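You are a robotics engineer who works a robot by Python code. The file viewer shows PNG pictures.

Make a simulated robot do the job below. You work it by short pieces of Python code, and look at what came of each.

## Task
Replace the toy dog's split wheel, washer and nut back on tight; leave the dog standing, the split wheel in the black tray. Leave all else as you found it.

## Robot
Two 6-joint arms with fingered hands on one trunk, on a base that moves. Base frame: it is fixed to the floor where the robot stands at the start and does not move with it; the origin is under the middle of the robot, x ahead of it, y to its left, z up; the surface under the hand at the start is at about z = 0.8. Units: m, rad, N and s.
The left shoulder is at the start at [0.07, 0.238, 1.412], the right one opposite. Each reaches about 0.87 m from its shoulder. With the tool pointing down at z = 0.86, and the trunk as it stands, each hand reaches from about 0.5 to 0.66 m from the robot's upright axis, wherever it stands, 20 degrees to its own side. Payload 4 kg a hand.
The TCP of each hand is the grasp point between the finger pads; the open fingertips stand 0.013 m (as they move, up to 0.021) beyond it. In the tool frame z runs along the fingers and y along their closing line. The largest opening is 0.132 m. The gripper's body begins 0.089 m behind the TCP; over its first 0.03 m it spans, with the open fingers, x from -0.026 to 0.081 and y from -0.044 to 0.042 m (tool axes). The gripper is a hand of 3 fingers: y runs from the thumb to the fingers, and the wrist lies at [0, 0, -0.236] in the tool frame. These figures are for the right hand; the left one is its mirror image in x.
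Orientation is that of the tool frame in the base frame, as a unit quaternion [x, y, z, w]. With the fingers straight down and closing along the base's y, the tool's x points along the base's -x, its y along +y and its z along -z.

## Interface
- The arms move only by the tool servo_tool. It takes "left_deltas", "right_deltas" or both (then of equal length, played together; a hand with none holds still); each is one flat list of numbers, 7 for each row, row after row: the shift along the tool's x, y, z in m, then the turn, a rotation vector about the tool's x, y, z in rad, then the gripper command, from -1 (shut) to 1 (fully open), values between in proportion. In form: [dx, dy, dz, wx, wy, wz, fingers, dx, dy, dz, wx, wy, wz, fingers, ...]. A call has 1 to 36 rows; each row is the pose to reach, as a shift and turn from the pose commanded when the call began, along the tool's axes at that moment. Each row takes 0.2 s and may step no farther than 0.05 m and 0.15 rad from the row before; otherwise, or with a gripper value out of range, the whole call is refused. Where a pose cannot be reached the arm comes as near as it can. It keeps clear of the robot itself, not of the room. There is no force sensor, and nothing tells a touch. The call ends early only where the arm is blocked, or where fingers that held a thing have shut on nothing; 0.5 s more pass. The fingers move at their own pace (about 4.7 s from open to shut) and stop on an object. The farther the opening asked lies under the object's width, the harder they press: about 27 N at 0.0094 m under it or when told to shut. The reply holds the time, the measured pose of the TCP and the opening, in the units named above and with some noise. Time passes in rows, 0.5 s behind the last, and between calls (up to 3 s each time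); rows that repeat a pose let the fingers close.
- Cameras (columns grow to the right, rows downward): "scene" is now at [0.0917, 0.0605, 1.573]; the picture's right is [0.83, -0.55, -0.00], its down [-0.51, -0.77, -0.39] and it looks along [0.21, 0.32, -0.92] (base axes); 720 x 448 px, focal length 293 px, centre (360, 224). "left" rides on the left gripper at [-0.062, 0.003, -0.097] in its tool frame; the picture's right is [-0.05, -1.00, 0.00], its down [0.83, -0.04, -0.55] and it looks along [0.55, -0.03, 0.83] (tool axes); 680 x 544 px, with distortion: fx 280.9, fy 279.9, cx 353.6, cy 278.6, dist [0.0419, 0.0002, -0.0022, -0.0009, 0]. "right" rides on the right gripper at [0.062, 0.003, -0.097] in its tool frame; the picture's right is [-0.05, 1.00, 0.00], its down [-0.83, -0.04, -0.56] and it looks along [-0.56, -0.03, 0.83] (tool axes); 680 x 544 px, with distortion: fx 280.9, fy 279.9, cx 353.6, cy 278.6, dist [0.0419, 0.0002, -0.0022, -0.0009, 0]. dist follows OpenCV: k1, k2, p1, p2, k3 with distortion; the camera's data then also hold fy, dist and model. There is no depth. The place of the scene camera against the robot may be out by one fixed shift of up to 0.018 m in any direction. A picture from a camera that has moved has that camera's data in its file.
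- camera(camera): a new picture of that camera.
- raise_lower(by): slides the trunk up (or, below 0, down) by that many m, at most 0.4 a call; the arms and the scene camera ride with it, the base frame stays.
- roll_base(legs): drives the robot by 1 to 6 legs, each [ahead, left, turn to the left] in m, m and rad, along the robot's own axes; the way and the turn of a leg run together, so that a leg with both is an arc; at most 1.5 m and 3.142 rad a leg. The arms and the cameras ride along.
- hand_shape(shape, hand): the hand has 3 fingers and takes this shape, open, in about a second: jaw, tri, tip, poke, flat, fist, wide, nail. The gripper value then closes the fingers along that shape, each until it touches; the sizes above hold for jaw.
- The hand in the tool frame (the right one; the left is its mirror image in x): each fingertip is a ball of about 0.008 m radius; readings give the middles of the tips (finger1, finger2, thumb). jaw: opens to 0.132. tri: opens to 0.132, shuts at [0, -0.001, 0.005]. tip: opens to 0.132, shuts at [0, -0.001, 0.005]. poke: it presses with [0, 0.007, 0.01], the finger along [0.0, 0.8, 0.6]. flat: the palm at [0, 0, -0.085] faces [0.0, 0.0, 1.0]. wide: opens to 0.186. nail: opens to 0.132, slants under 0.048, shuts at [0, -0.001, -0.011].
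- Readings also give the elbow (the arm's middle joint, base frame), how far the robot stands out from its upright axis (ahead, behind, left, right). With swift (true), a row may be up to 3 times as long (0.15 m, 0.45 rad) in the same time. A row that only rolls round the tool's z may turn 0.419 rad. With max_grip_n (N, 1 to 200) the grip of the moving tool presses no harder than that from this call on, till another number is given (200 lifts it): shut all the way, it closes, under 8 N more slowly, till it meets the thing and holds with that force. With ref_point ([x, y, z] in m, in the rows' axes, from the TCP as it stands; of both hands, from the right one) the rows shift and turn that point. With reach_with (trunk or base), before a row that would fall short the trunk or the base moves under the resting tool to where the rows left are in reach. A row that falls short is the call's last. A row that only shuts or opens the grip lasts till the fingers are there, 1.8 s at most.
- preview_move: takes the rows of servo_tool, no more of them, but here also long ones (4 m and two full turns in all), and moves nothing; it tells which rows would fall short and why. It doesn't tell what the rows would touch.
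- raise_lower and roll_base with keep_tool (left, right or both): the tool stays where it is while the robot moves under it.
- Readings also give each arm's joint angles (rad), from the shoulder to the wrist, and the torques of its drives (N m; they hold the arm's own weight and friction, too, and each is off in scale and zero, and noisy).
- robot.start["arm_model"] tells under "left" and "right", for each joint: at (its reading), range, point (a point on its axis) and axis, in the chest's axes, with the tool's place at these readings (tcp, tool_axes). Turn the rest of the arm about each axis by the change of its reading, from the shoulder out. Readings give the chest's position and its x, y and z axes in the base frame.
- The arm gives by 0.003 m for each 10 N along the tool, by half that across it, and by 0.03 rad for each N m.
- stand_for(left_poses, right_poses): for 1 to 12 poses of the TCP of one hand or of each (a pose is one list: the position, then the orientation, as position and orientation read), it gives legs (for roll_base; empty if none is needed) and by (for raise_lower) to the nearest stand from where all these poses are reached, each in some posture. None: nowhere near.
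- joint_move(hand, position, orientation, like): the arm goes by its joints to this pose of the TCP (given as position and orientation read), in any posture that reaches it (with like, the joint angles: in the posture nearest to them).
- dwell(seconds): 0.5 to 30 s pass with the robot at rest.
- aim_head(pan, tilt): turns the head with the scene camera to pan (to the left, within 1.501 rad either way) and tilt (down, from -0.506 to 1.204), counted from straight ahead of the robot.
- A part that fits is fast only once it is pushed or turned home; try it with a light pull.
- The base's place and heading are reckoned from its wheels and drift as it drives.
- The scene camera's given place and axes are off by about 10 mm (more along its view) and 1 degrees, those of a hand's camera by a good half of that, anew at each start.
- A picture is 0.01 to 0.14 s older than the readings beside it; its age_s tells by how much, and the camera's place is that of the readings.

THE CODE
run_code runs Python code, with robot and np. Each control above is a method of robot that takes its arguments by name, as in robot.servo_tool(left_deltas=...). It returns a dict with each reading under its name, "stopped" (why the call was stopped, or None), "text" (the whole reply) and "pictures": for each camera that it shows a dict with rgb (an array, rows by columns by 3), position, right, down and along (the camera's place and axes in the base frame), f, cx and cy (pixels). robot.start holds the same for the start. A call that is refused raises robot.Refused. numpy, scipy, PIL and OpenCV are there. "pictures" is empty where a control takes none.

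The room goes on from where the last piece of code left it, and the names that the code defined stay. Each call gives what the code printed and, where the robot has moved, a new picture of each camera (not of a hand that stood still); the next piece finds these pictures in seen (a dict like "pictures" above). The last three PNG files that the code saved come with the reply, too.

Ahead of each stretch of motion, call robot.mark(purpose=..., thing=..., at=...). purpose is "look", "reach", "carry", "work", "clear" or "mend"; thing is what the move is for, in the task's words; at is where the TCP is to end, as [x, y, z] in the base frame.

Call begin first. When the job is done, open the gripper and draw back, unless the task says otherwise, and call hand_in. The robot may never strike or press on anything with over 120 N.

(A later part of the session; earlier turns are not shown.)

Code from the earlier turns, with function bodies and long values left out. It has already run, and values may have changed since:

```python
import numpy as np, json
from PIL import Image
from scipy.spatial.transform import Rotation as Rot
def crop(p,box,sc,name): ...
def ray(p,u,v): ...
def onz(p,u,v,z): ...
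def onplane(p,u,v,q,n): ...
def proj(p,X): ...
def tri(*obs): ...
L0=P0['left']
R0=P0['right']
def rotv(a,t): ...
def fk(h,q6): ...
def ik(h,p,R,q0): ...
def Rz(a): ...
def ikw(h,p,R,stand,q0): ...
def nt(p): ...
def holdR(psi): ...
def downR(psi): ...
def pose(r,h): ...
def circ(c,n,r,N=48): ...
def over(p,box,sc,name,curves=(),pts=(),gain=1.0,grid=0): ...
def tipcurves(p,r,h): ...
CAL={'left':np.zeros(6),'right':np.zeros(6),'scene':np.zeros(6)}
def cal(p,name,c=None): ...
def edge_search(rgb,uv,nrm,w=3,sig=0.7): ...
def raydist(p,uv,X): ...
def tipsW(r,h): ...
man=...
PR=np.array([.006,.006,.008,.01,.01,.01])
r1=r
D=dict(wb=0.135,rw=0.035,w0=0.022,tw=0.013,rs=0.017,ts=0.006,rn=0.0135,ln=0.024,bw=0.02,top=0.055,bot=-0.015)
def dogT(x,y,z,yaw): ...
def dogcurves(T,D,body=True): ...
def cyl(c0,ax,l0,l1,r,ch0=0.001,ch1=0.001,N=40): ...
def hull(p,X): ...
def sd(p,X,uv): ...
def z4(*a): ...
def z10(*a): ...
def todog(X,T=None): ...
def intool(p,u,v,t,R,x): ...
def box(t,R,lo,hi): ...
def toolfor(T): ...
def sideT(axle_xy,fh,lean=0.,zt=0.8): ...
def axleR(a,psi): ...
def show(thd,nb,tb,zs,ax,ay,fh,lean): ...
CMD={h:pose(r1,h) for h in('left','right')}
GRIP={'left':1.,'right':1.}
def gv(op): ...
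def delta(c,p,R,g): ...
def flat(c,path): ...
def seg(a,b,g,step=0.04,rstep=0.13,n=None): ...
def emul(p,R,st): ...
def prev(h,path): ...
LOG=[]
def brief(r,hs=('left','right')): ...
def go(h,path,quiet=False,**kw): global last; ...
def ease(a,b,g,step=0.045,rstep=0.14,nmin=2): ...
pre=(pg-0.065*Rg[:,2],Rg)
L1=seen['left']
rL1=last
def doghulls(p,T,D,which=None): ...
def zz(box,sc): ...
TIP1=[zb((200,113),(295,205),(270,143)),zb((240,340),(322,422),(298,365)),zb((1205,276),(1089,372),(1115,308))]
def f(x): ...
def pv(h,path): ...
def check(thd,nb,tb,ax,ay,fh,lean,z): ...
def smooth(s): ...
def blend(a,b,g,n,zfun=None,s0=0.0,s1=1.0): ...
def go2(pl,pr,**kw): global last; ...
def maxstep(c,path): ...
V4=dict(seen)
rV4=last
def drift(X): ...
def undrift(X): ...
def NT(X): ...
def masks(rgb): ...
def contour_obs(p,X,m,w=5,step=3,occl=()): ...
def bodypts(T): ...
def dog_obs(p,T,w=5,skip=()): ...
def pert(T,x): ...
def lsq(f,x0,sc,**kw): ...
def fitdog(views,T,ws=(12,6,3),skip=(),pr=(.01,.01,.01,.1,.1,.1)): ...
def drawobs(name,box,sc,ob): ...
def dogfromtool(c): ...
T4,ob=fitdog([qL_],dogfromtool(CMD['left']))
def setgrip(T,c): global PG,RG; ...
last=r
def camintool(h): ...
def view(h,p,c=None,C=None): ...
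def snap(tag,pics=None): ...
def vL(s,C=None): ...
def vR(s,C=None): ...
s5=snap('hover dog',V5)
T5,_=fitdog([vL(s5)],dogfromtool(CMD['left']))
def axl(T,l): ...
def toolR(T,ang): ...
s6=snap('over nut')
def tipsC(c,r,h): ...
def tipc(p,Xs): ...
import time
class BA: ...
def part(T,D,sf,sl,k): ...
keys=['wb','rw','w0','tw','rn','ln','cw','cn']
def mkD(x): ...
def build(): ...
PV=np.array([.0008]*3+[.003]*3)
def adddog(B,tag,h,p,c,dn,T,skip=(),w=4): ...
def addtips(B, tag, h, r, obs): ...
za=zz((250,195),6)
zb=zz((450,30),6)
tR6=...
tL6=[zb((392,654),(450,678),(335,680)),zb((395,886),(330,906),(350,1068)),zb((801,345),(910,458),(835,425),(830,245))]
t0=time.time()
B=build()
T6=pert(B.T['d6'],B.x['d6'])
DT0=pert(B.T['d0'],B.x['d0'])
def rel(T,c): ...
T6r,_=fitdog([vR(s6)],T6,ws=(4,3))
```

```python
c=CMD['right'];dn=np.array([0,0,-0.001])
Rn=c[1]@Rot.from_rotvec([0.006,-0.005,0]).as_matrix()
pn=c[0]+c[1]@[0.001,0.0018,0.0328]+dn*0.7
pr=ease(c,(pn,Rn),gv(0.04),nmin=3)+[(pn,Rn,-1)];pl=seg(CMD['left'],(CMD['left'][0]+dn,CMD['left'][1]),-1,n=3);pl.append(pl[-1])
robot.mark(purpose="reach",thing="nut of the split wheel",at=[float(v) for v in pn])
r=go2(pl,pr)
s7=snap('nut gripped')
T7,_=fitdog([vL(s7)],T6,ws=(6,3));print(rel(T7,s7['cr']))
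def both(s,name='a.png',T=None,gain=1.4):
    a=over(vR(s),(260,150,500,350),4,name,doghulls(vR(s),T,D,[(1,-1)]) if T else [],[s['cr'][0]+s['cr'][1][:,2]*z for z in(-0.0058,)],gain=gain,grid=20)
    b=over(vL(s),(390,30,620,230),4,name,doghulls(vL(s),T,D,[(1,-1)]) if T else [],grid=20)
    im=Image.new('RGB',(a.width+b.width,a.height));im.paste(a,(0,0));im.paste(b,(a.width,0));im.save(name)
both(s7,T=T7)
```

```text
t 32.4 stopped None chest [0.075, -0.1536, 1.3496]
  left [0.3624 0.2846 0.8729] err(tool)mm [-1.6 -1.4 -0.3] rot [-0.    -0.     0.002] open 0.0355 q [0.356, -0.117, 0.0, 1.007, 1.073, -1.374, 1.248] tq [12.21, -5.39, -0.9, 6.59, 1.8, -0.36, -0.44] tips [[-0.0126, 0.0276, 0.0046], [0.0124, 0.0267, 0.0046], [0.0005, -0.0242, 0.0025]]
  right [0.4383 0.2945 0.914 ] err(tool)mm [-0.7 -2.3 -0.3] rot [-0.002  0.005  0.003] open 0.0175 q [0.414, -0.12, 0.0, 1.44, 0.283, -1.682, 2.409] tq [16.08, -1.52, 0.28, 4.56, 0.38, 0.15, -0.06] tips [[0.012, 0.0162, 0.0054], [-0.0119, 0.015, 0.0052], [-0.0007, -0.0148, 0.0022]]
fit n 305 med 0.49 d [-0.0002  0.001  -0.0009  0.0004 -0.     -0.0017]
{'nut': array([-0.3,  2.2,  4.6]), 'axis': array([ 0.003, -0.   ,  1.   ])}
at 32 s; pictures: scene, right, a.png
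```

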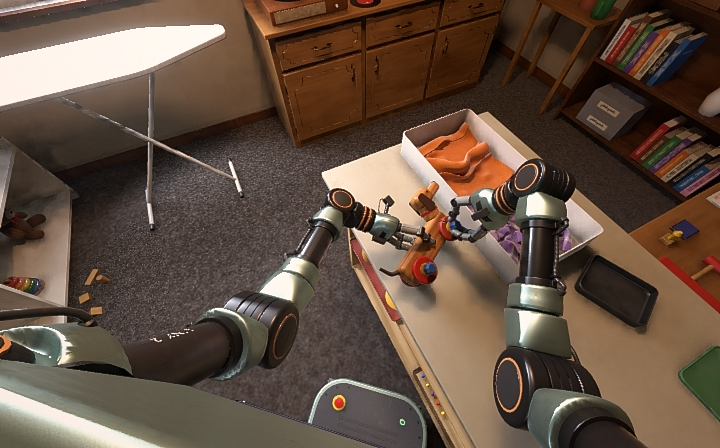

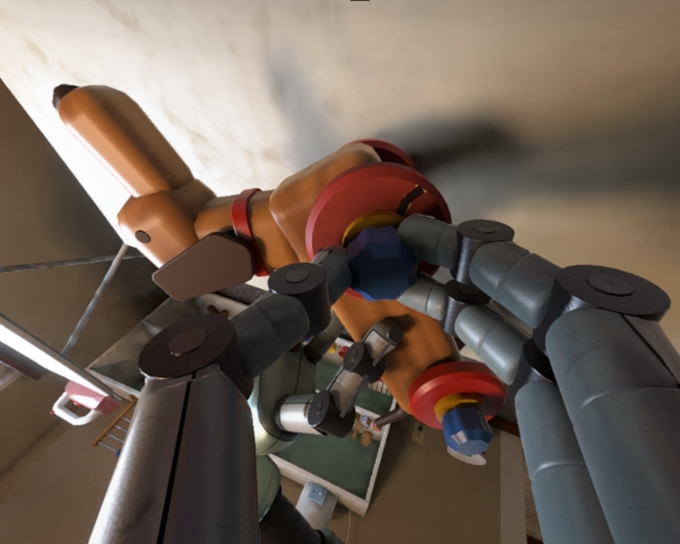

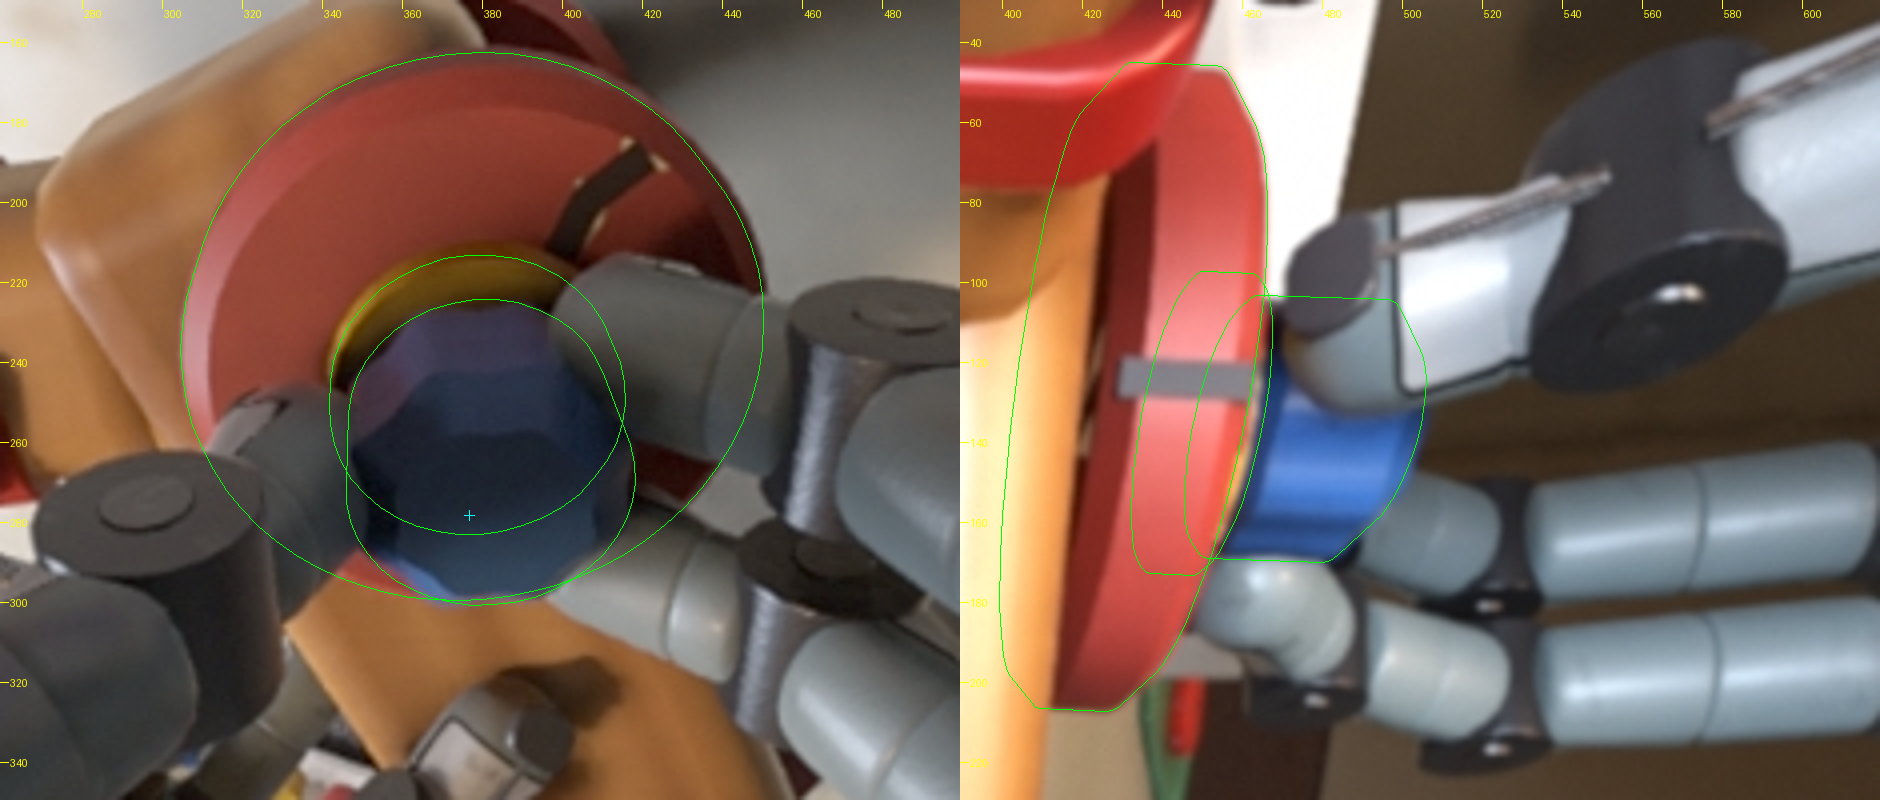

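```python
def turn(ang,rise,ref=(0,0.002,0),g=-1,rate=0.3,ramp=True,pre=(),post=(),**kw):
    global last
    c=CMD['right'];ref=np.array(ref,float)
    for rt in (rate,0.149):
        n=int(np.ceil(abs(ang)/rt+(1 if ramp else 0)));w=np.ones(n)
        if ramp and n>2: w[0]=w[-1]=0.5
        s=np.cumsum(w)/w.sum()
        rows=[[0,0,0,0,0,0,x] for x in pre]+[[0,0,-rise*k,0,0,ang*k,g] for k in s]+[[0,0,-rise,0,0,ang,x] for x in post]
        try:
            r=robot.servo_tool(right_deltas=[float(v) for row in rows for v in row],ref_point=[float(v) for v in ref],**kw);break
        except robot.Refused as e:
            print('refused',rt,e)
            if rt!=rate: raise
    CMD['right']=(c[0]+c[1]@(ref+[0,0,-rise]-Rz(ang)@ref),c[1]@Rz(ang));GRIP['right']=rows[-1][6];last=r;LOG.append(r)
    if r['stopped']: print(r['text']);raise RuntimeError('stopped')
    brief(r);return r
robot.mark(purpose="work",thing="nut of the split wheel",at=[float(v) for v in CMD['right'][0]])
r=turn(-2.0,0.001)
s8=snap('turn1a');TURNED=2.0
T8,_=fitdog([vL(s8)],T7,ws=(6,3),skip=[(1,-1,'n')]);print(rel(T8,s8['cr']))
both(s8,T=T8)
```

```text
t 34.4 stopped None chest [0.075, -0.1535, 1.3496]
  left [0.3621 0.285  0.8727] err(tool)mm [-1.8 -1.  -0.7] rot [-0.    -0.     0.002] open 0.0354 q [0.356, -0.117, 0.0, 1.007, 1.075, -1.374, 1.25] tq [12.58, -5.31, -0.92, 7.1, 2.06, -0.37, -0.54] tips [[-0.0113, 0.0264, 0.005], [0.0124, 0.0267, 0.0046], [-0.0012, -0.0253, 0.0042]]
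  right [0.4372 0.2908 0.9123] err(tool)mm [ 1.7 -0.2  1.4] rot [-0.006 -0.003 -0.002] open 0.0166 q [0.398, -0.117, 0.0, 1.461, 0.284, -1.682, 0.401] tq [14.68, -1.61, -0.05, 4.61, 0.55, 0.1, -0.04] tips [[0.012, 0.0162, 0.0054], [-0.0119, 0.015, 0.0052], [-0.0003, -0.0159, 0.0029]]
fit n 293 med 0.54 d [-0.0001 -0.0003 -0.0001  0.0055 -0.0085  0.0028]
{'nut': array([0.1, 1.7, 5.5]), 'axis': array([ 0.005, -0.   ,  1.   ])}
at 34 s; pictures: scene, right, a.png
```

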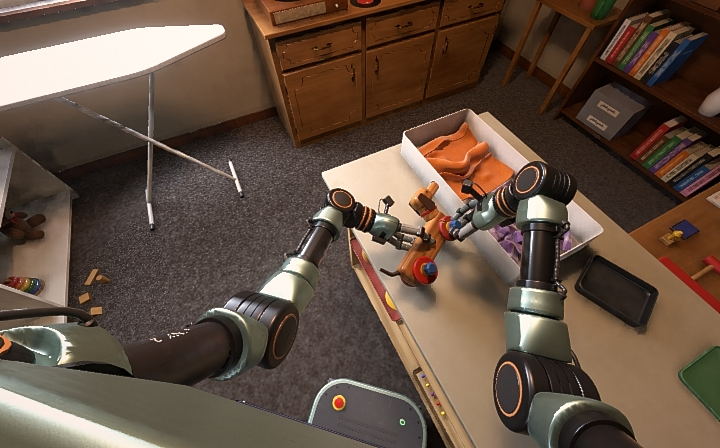

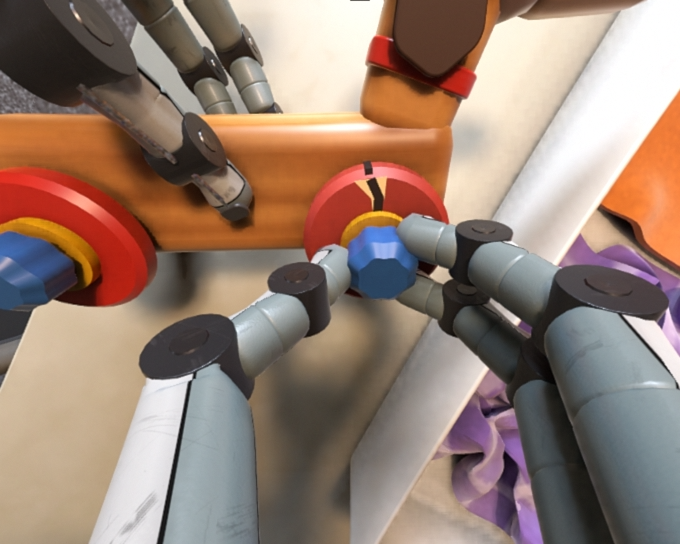

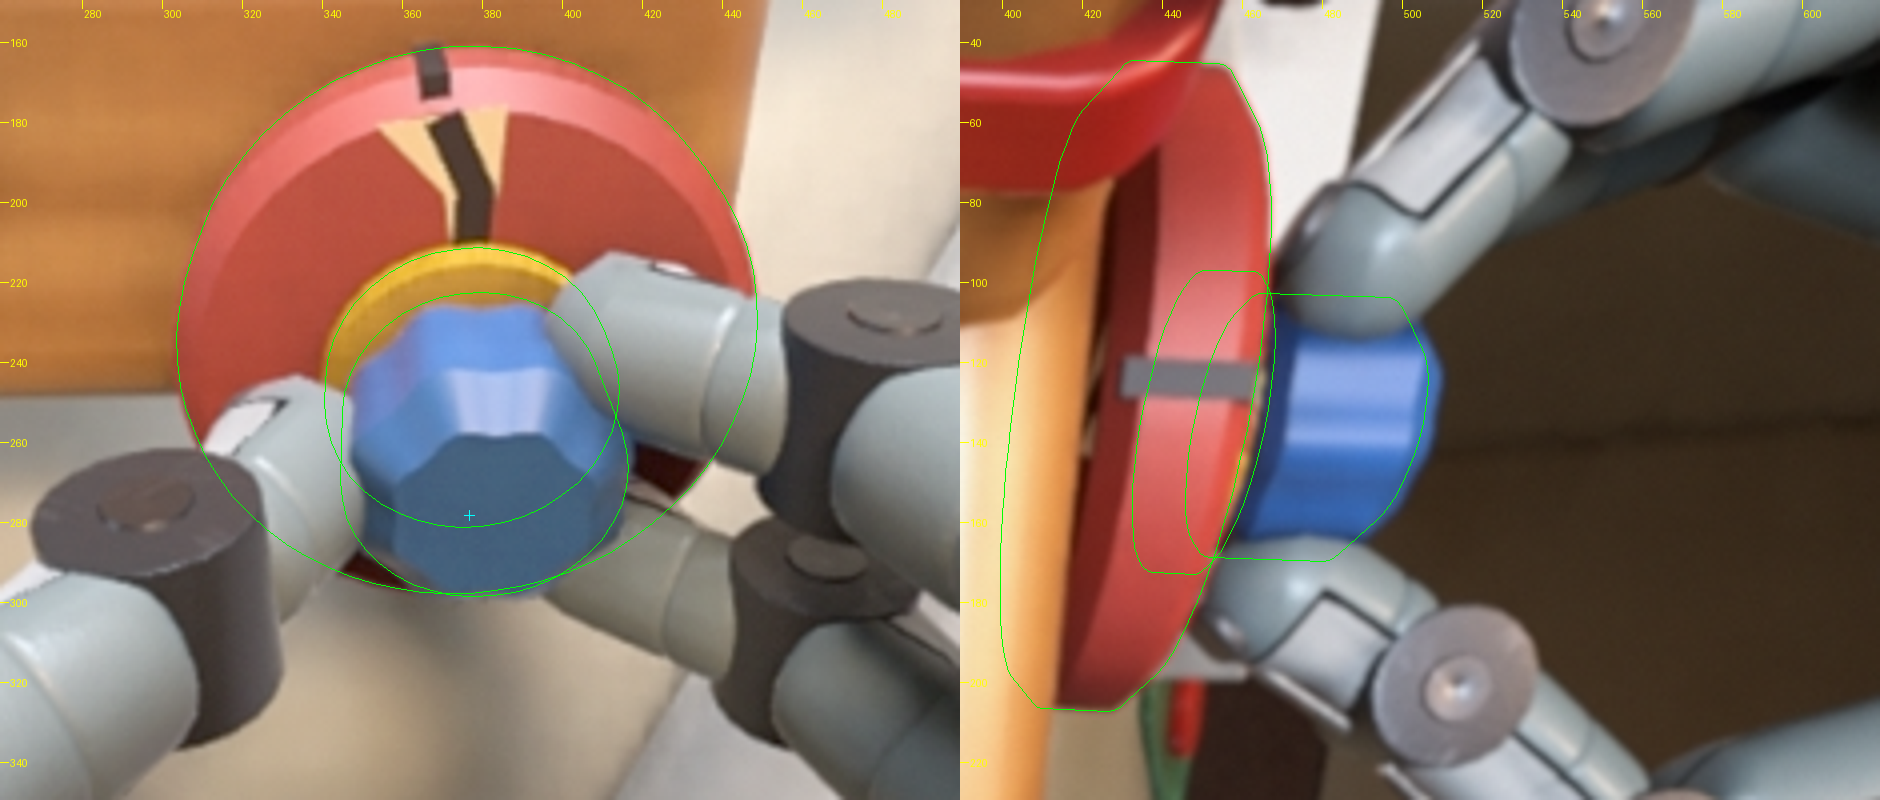

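```python
NUTSKIP=[(1,-1,'n')]
def nutrise(s,T,guess=0.,w=5):
    p=vL(s);M=masks(p['rgb'])['n'];X=part(T,D,1,-1,'n');a=-T[1][:,1]
    uv=contour_obs(p,X+a*guess,M,w,step=1.5)
    c=proj(p,axl(T,0.06+guess));uv=uv[(uv[:,0]>c[0]+4)&(abs(uv[:,1]-c[1])<22)]
    if len(uv)<3: return None
    r=lsq(lambda x:sd(p,X+a*x[0],uv)+0.9,np.array([guess]),0.003,loss='cauchy');return round(float(r.xx[0]*1000),2),len(uv)
T6l,_=fitdog([vL(s6)],T6,ws=(4,3),skip=NUTSKIP);print(nutrise(s6,T6l),nutrise(s8,T8,0.001))
r=turn(-3.27,0.0018)
s9=snap('turn1b');TURNED+=3.27
T9,_=fitdog([vL(s9)],T8,ws=(6,3),skip=NUTSKIP);print(rel(T9,s9['cr']),nutrise(s9,T9,0.003))
both(s9,T=T9)
```

```text
fit n 294 med 0.51 d [-0.0002  0.0002 -0.0005 -0.0006  0.0028 -0.0013]
(0.99, 19) (1.62, 32)
t 37.3 stopped None chest [0.075, -0.1537, 1.3496]
  left [0.3605 0.2846 0.8729] err(tool)mm [-0.7 -0.9 -1.9] rot [0.002 0.003 0.   ] open 0.0354 q [0.356, -0.117, 0.0, 1.004, 1.075, -1.374, 1.25] tq [12.7, -5.3, -0.76, 6.74, 1.86, -0.04, -0.48] tips [[-0.0113, 0.0264, 0.005], [0.0124, 0.0267, 0.0046], [-0.0012, -0.0253, 0.0042]]
  right [0.4412 0.293  0.9149] err(tool)mm [-1.5 -0.5  0.5] rot [ 0.002 -0.002 -0.003] open 0.0163 q [0.412, -0.108, 0.0, 1.443, 0.3, -1.682, -2.868] tq [14.18, -1.05, -0.1, 4.6, 0.57, -0.22, -0.04] tips [[0.012, 0.0162, 0.0054], [-0.0119, 0.015, 0.0052], [-0.0002, -0.0167, 0.0043]]
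fit n 283 med 0.54 d [-0.0001  0.      0.0001 -0.      0.0123 -0.0038]
{'nut': array([0.6, 2.7, 7.1]), 'axis': array([-0.004, -0.004,  1.   ])} (3.03, 28)
at 37 s; pictures: scene, right, a.png
```

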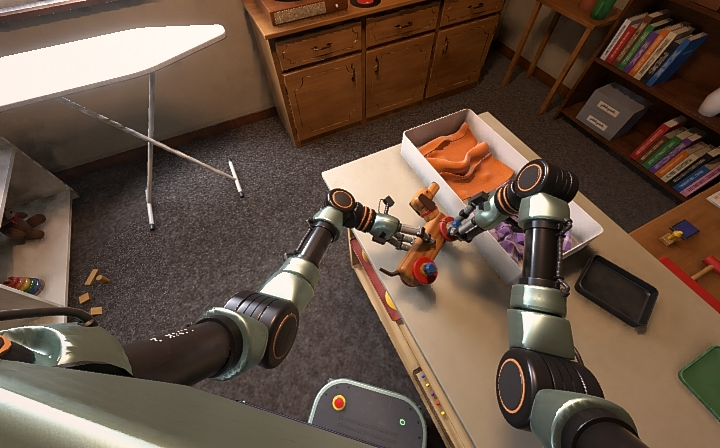

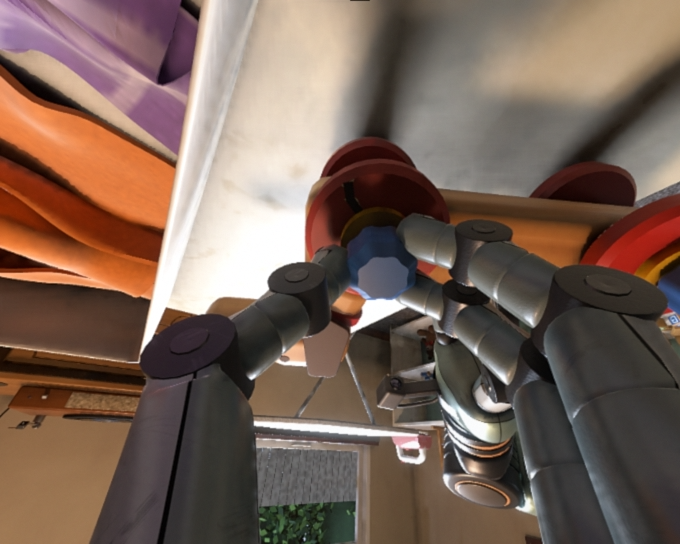

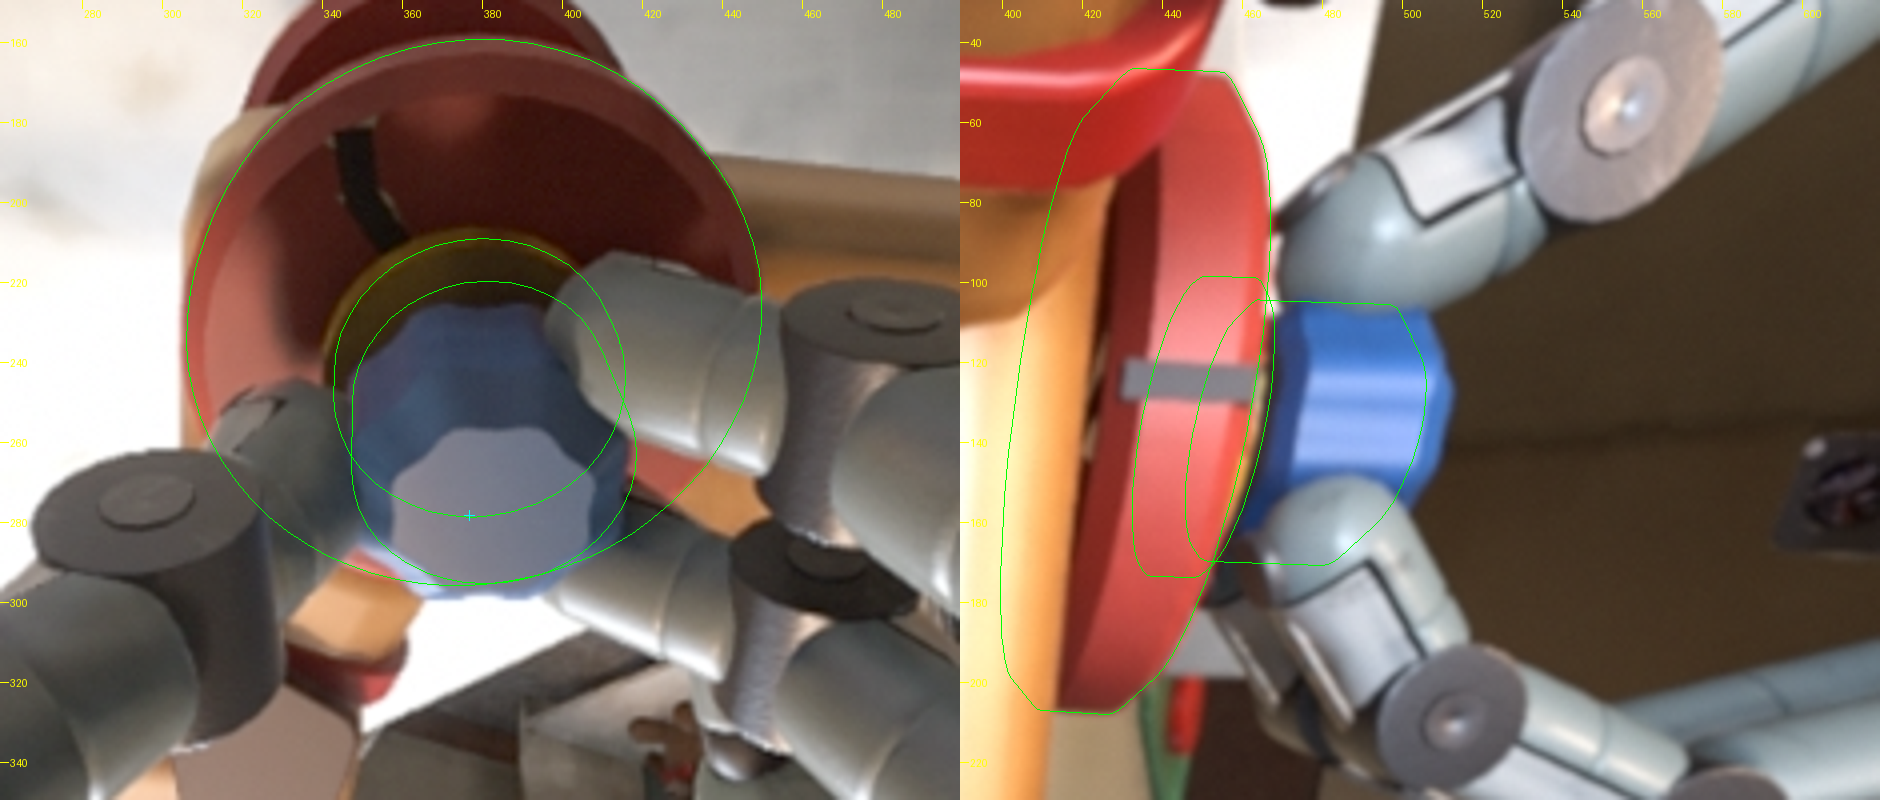

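```python
def shift(d,g=None,n=1,h='right'):
    c=CMD[h];return seg(c,(c[0]+c[1]@np.array(d,float),c[1]),GRIP[h] if g is None else g,n=n)
r=go('right',shift([0,0,-0.002]),quiet=True);brief(r)
s10=snap('pull1')
T10,_=fitdog([vL(s10)],T9,ws=(6,3),skip=NUTSKIP);print(rel(T10,s10['cr']),nutrise(s10,T10,0.004))
both(s10,T=T10)
```

```text
t 37.7 stopped None chest [0.0749, -0.1536, 1.3496]
  left [0.3606 0.2847 0.8732] err(tool)mm [-0.9 -1.2 -2. ] rot [ 0.003  0.002 -0.   ] open 0.0354 q [0.358, -0.117, 0.0, 1.002, 1.075, -1.374, 1.248] tq [12.76, -4.94, -0.74, 6.04, 1.66, -0.1, -0.39] tips [[-0.0113, 0.0264, 0.005], [0.0124, 0.0267, 0.0046], [-0.0012, -0.0253, 0.0042]]
  right [0.4407 0.2928 0.9153] err(tool)mm [-1.9 -0.   2.2] rot [ 0.002 -0.003  0.002] open 0.0162 q [0.414, -0.108, 0.0, 1.443, 0.302, -1.686, -2.864] tq [15.89, -0.66, 0.27, 5.0, 0.47, -0.03, -0.02] tips [[0.012, 0.0162, 0.0054], [-0.0119, 0.015, 0.0052], [-0.0002, -0.0167, 0.0043]]
fit n 281 med 0.56 d [-0.     -0.     -0.     -0.     -0.001  -0.0023]
{'nut': array([0.5, 2.8, 8.9]), 'axis': array([-0.003, -0.006,  1.   ])} (2.97, 29)
at 38 s; pictures: scene, a.png
```

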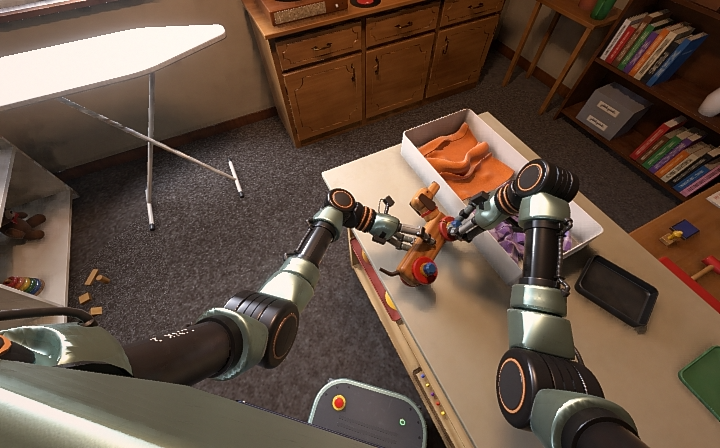

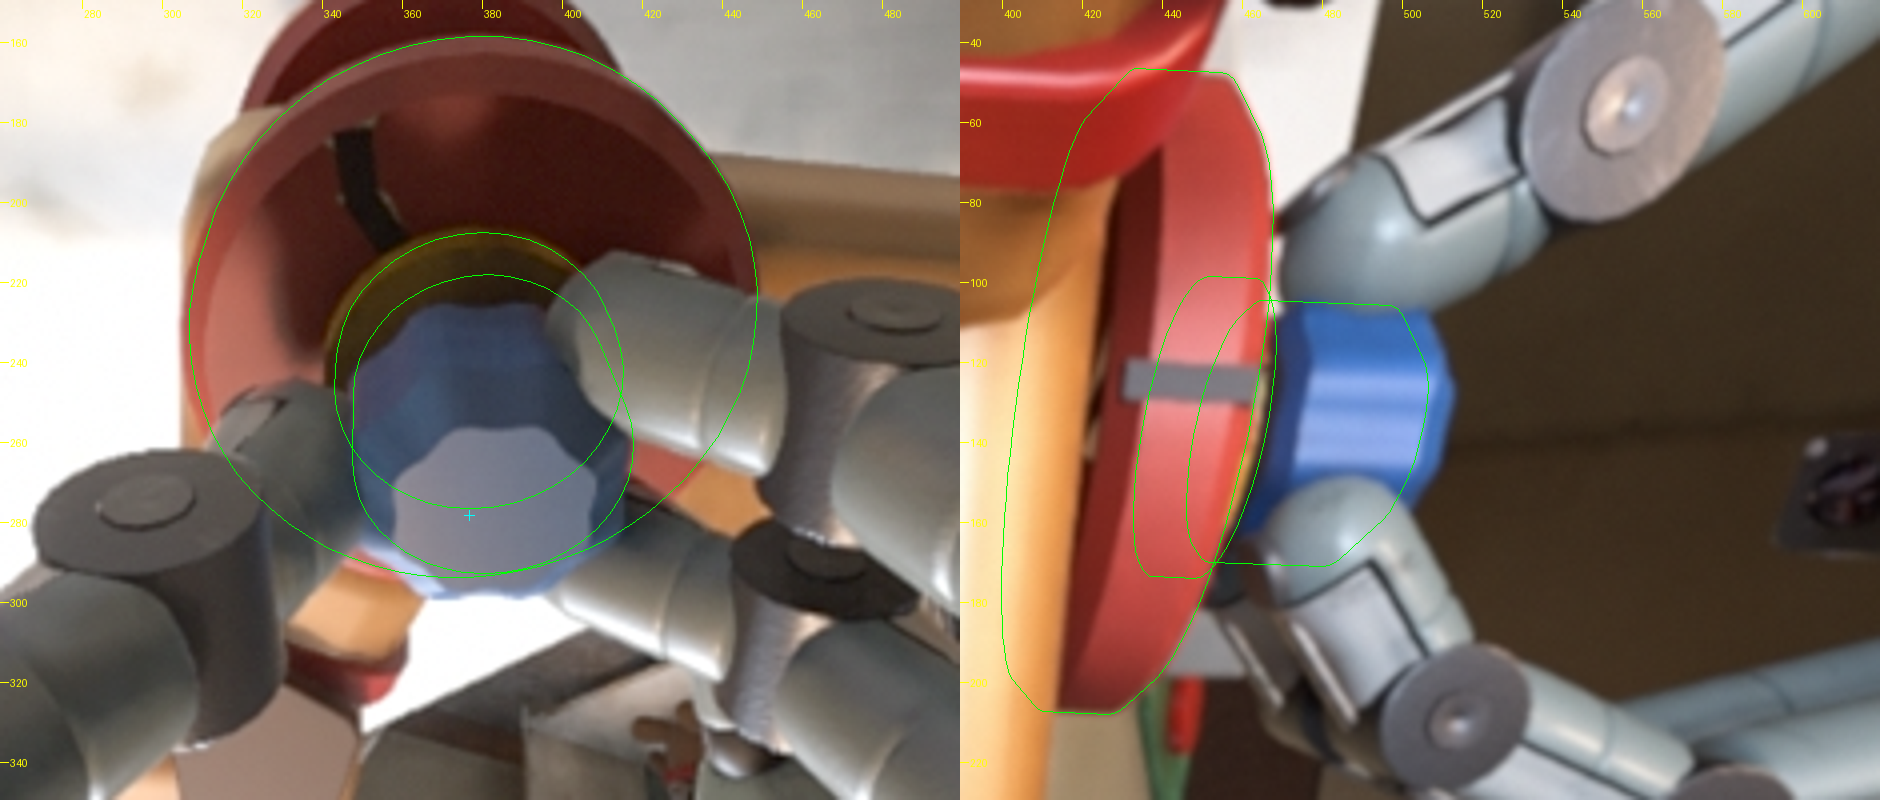

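```python
GO=gv(0.038)
def rewind(ang,back=0.0):
    go('right',shift([0,0,back],-1)+[(CMD['right'][0]+CMD['right'][1][:,2]*back,CMD['right'][1],GO)],quiet=True) if back else None
    return turn(ang,0,g=GO,rate=0.41,pre=() if back else (GO,),post=(-1,))
rewind(5.498,0.0022)
s11=snap('regrip1');T11,_=fitdog([vL(s11)],T10,ws=(6,3),skip=NUTSKIP);print(rel(T11,s11['cr']),nutrise(s11,T11,0.003))
both(s11,'b.png',T=T11)
if 0.014<last['right_opening']<0.022:
    turn(-5.498,0.0026)
    s12=snap('turn2');T12,_=fitdog([vL(s12)],T11,ws=(6,3),skip=NUTSKIP);print(rel(T12,s12['cr']),nutrise(s12,T12,0.005))
    r=go('right',shift([0,0,-0.0028]),quiet=True);brief(r)
    s13=snap('pull2');T13,_=fitdog([vL(s13)],T12,ws=(6,3),skip=NUTSKIP);print(rel(T13,s13['cr']),nutrise(s13,T13,0.006))
    both(s13,T=T13)
```

```text
t 43.9 stopped None chest [0.075, -0.1537, 1.3496]
  left [0.3607 0.2847 0.8729] err(tool)mm [-0.9 -0.9 -1.8] rot [ 0.002  0.003 -0.003] open 0.0354 q [0.356, -0.117, 0.0, 1.004, 1.073, -1.374, 1.251] tq [11.94, -5.25, -1.08, 7.38, 1.76, -0.25, -0.46] tips [[-0.0113, 0.0264, 0.005], [0.0124, 0.0267, 0.0046], [-0.0012, -0.0253, 0.0042]]
  right [0.4392 0.2934 0.9149] err(tool)mm [-1.2 -1.3  0.9] rot [-0.     0.004 -0.001] open 0.0164 q [0.412, -0.117, 0.0, 1.447, 0.288, -1.686, 2.635] tq [15.97, -1.71, -0.07, 4.39, 0.44, -0.02, -0.06] tips [[0.0118, 0.0155, 0.0048], [-0.0117, 0.0141, 0.0045], [0.0001, -0.016, 0.0036]]
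fit n 288 med 0.45 d [ 0.0002 -0.     -0.0001 -0.0005 -0.0119  0.0072]
{'nut': array([-0.2,  2. ,  7.2]), 'axis': array([-0.003, -0.002,  1.   ])} (2.97, 27)
t 48.3 stopped None chest [0.0739, -0.154, 1.3498]
  left [0.3604 0.2847 0.8729] err(tool)mm [-0.7 -0.8 -2. ] rot [ 0.002  0.001 -0.002] open 0.0354 q [0.356, -0.117, 0.0, 1.002, 1.073, -1.374, 1.25] tq [12.85, -5.86, -0.99, 6.86, 1.85, -0.04, -0.47] tips [[-0.0113, 0.0264, 0.005], [0.0124, 0.0267, 0.0046], [-0.0012, -0.0253, 0.0042]]
  right [0.4413 0.2937 0.9152] err(tool)mm [-1.9 -1.1  2.8] rot [-0.003  0.001  0.002] open 0.0164 q [0.417, -0.108, 0.0, 1.443, 0.298, -1.695, -2.862] tq [14.95, -1.02, 0.0, 4.78, 0.3, 0.0, -0.05] tips [[0.0118, 0.0155, 0.0048], [-0.0117, 0.0141, 0.0045], [0.0001, -0.016, 0.0036]]
fit n 292 med 0.5 d [-0.0001  0.0001  0.      0.0005  0.0115 -0.0026]
{'nut': array([0.6, 2.5, 9.7]), 'axis': array([-0.004, -0.002,  1.   ])} (5.22, 26)
t 48.7 stopped None chest [0.074, -0.1539, 1.3498]
  left [0.3607 0.2846 0.8734] err(tool)mm [-0.9 -1.4 -1.9] rot [0.004 0.002 0.003] open 0.0354 q [0.356, -0.117, 0.0, 1.004, 1.075, -1.375, 1.248] tq [12.51, -4.71, -0.66, 6.03, 1.73, -0.04, -0.4] tips [[-0.0113, 0.0264, 0.005], [0.0124, 0.0267, 0.0046], [-0.0012, -0.0253, 0.0042]]
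  right [0.4414 0.2911 0.9175] err(tool)mm [-1.3  0.7  2.6] rot [-0.003  0.001  0.005] open 0.0164 q [0.415, -0.108, 0.0, 1.45, 0.298, -1.698, -2.857] tq [15.92, -1.13, 0.16, 4.86, 0.44, -0.11, -0.03] tips [[0.0118, 0.0155, 0.0048], [-0.0117, 0.0141, 0.0045], [0.0001, -0.016, 0.0036]]
fit n 278 med 0.5 d [-0.0001 -0.0001  0.     -0.0022  0.0053 -0.0081]
{'nut': array([ 0.7,  3.1, 11.9]), 'axis': array([-0.001, -0.01 ,  1.   ])} (5.26, 28)
at 49 s; pictures: scene, b.png, a.png
```

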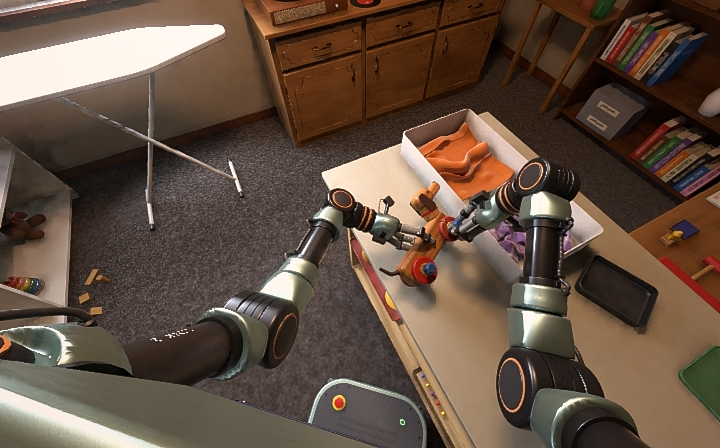

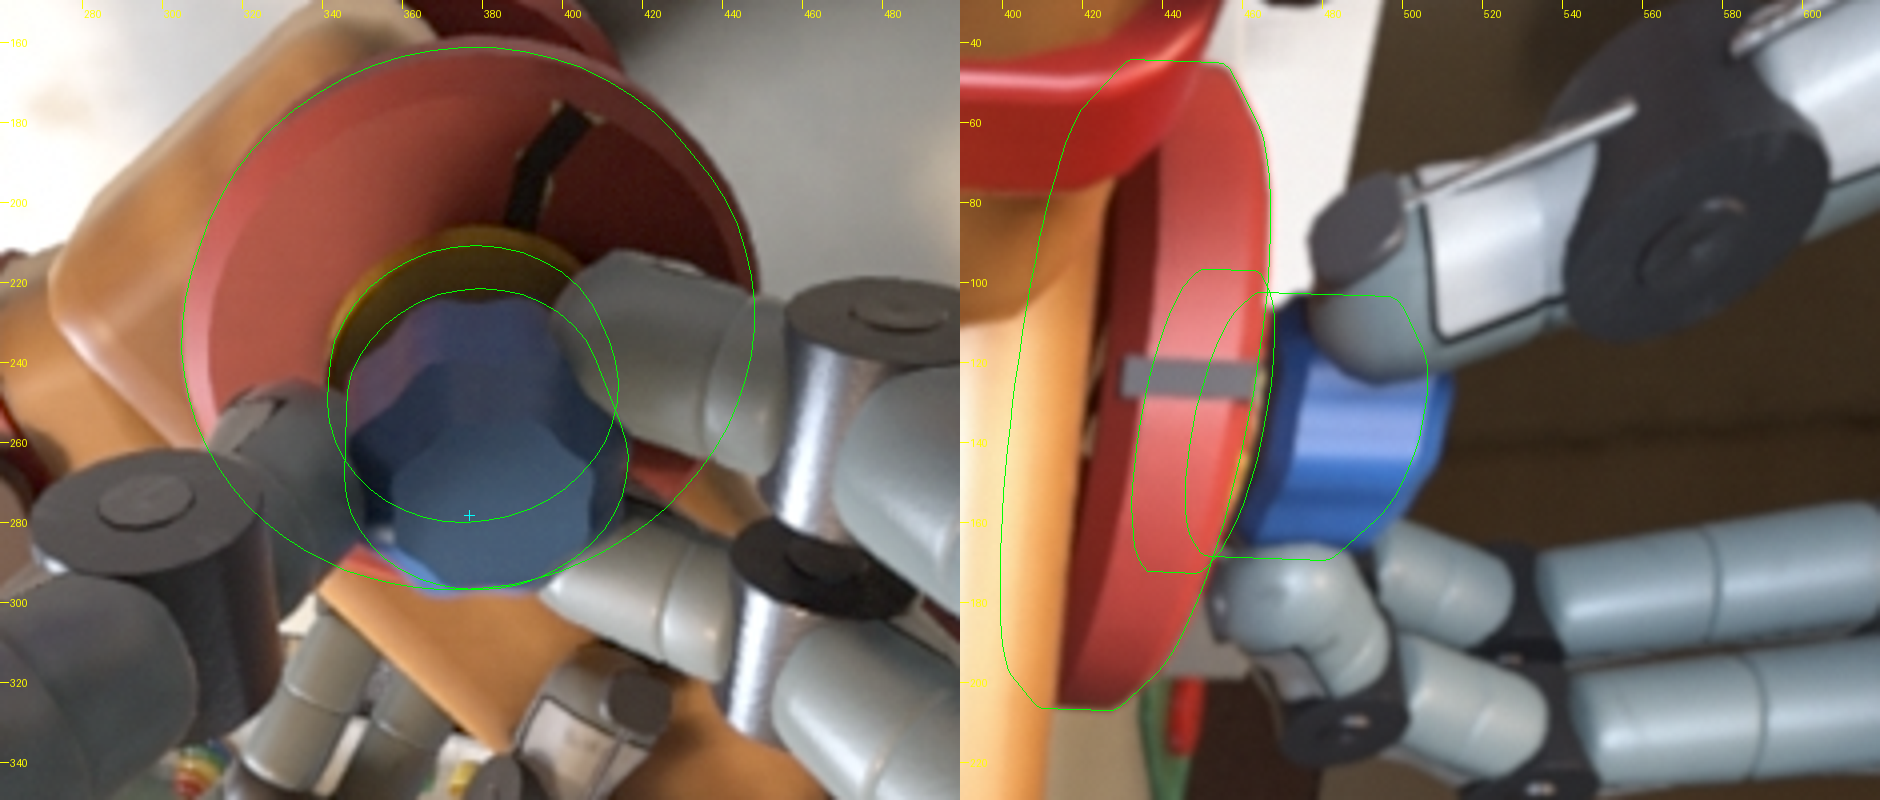

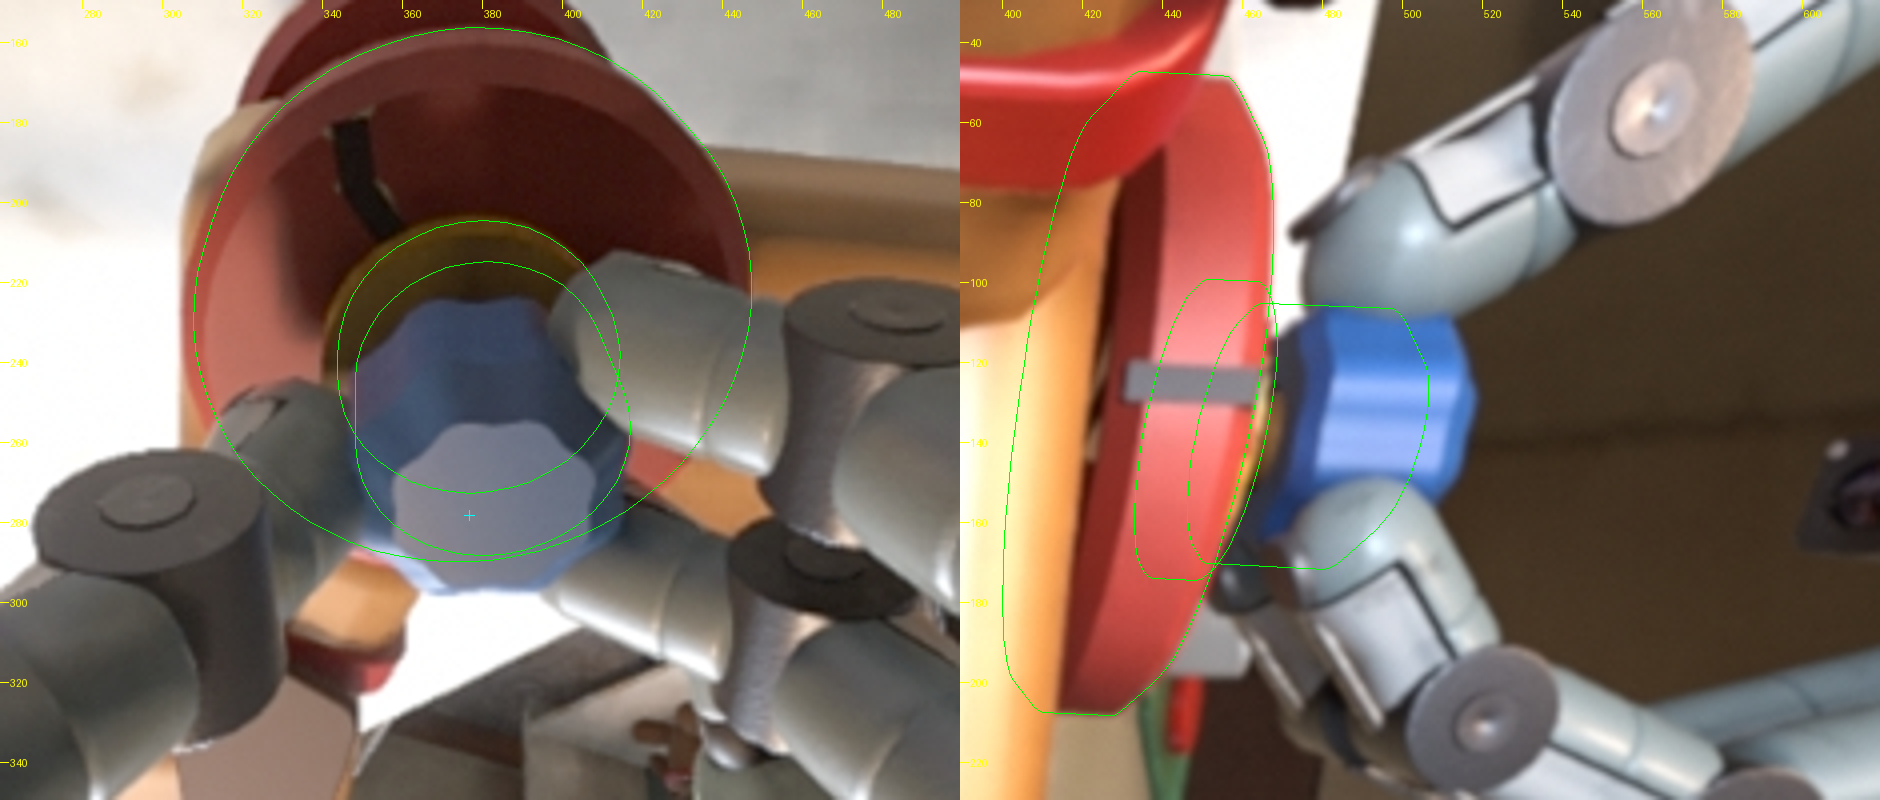

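```python
TURNED+=5.498
def stroke_off(Tp,guess,back=0.0032):
    rewind(5.498,back)
    assert 0.014<last['right_opening']<0.022
    turn(-5.498,0.0023)
    s=snap('turn');T,_=fitdog([vL(s)],Tp,ws=(6,3),skip=NUTSKIP);print(rel(T,s['cr']),nutrise(s,T,guess))
    r=go('right',shift([0,0,-0.0028]),quiet=True);brief(r)
    s=snap('pull');T,_=fitdog([vL(s)],T,ws=(6,3),skip=NUTSKIP);print(rel(T,s['cr']),nutrise(s,T,guess+0.001))
    both(s,T=T);return s,T
s14,T14=stroke_off(T13,0.0074)
```

```text
t 55.0 stopped None chest [0.0741, -0.1539, 1.3498]
  left [0.3607 0.2848 0.873 ] err(tool)mm [-1.  -1.  -1.9] rot [ 0.002  0.001 -0.002] open 0.0354 q [0.356, -0.117, 0.0, 1.004, 1.075, -1.374, 1.25] tq [11.74, -5.38, -1.02, 6.32, 1.66, -0.32, -0.51] tips [[-0.0113, 0.0264, 0.005], [0.0124, 0.0267, 0.0046], [-0.0012, -0.0253, 0.0042]]
  right [0.4397 0.2933 0.9175] err(tool)mm [-1.3 -2.   0.6] rot [-0.001 -0.001  0.002] open 0.018 q [0.415, -0.113, 0.0, 1.449, 0.291, -1.695, 2.639] tq [16.49, -0.95, -0.1, 4.91, 0.35, 0.2, -0.02] tips [[0.0122, 0.0153, 0.0055], [-0.0121, 0.0135, 0.0039], [-0.0001, -0.0161, 0.0028]]
t 59.6 stopped None chest [0.0741, -0.1538, 1.3498]
  left [0.361  0.2849 0.8729] err(tool)mm [-1.2 -0.9 -1.6] rot [0.003 0.001 0.001] open 0.0354 q [0.358, -0.117, 0.0, 1.004, 1.073, -1.374, 1.248] tq [11.84, -4.51, -0.68, 6.04, 1.77, -0.46, -0.37] tips [[-0.0113, 0.0264, 0.005], [0.0124, 0.0267, 0.0046], [-0.0012, -0.0253, 0.0042]]
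  right [0.4418 0.2929 0.9175] err(tool)mm [-2.  -1.   2.2] rot [ 0.    -0.003  0.002] open 0.0174 q [0.415, -0.105, 0.0, 1.452, 0.304, -1.696, -2.861] tq [15.89, -0.31, 0.04, 4.9, 0.34, 0.28, -0.1] tips [[0.0122, 0.015, 0.0054], [-0.0125, 0.0132, 0.005], [-0.0001, -0.0161, 0.0028]]
fit n 289 med 0.51 d [ 0.0002  0.0001 -0.      0.0044 -0.0061  0.0089]
{'nut': array([ 0.7,  2.4, 11.7]), 'axis': array([-0.006, -0.002,  1.   ])} (7.43, 25)
t 60.2 stopped None chest [0.074, -0.1539, 1.3498]
  left [0.3619 0.2843 0.8725] err(tool)mm [-1.  -1.  -0.5] rot [0.004 0.001 0.002] open 0.0354 q [0.358, -0.117, 0.0, 1.002, 1.075, -1.374, 1.246] tq [11.51, -3.35, -0.73, 5.25, 1.41, -0.26, -0.4] tips [[-0.0113, 0.0264, 0.005], [0.0124, 0.0267, 0.0046], [-0.0012, -0.0253, 0.0042]]
  right [0.442  0.2905 0.9195] err(tool)mm [-1.4  0.6  2.4] rot [ 0.003 -0.001  0.004] open 0.0174 q [0.412, -0.105, 0.0, 1.461, 0.304, -1.7, -2.857] tq [17.35, -0.95, 0.14, 5.22, 0.25, 0.2, -0.04] tips [[0.0122, 0.015, 0.0054], [-0.0125, 0.0132, 0.005], [-0.0001, -0.0161, 0.0028]]
fit n 293 med 0.51 d [-0.0002 -0.0001 -0.     -0.0045  0.0017 -0.0079]
{'nut': array([ 0.5,  2.9, 13.8]), 'axis': array([-0.001, -0.009,  1.   ])} (7.39, 27)
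at 60 s; pictures: scene, a.png
```

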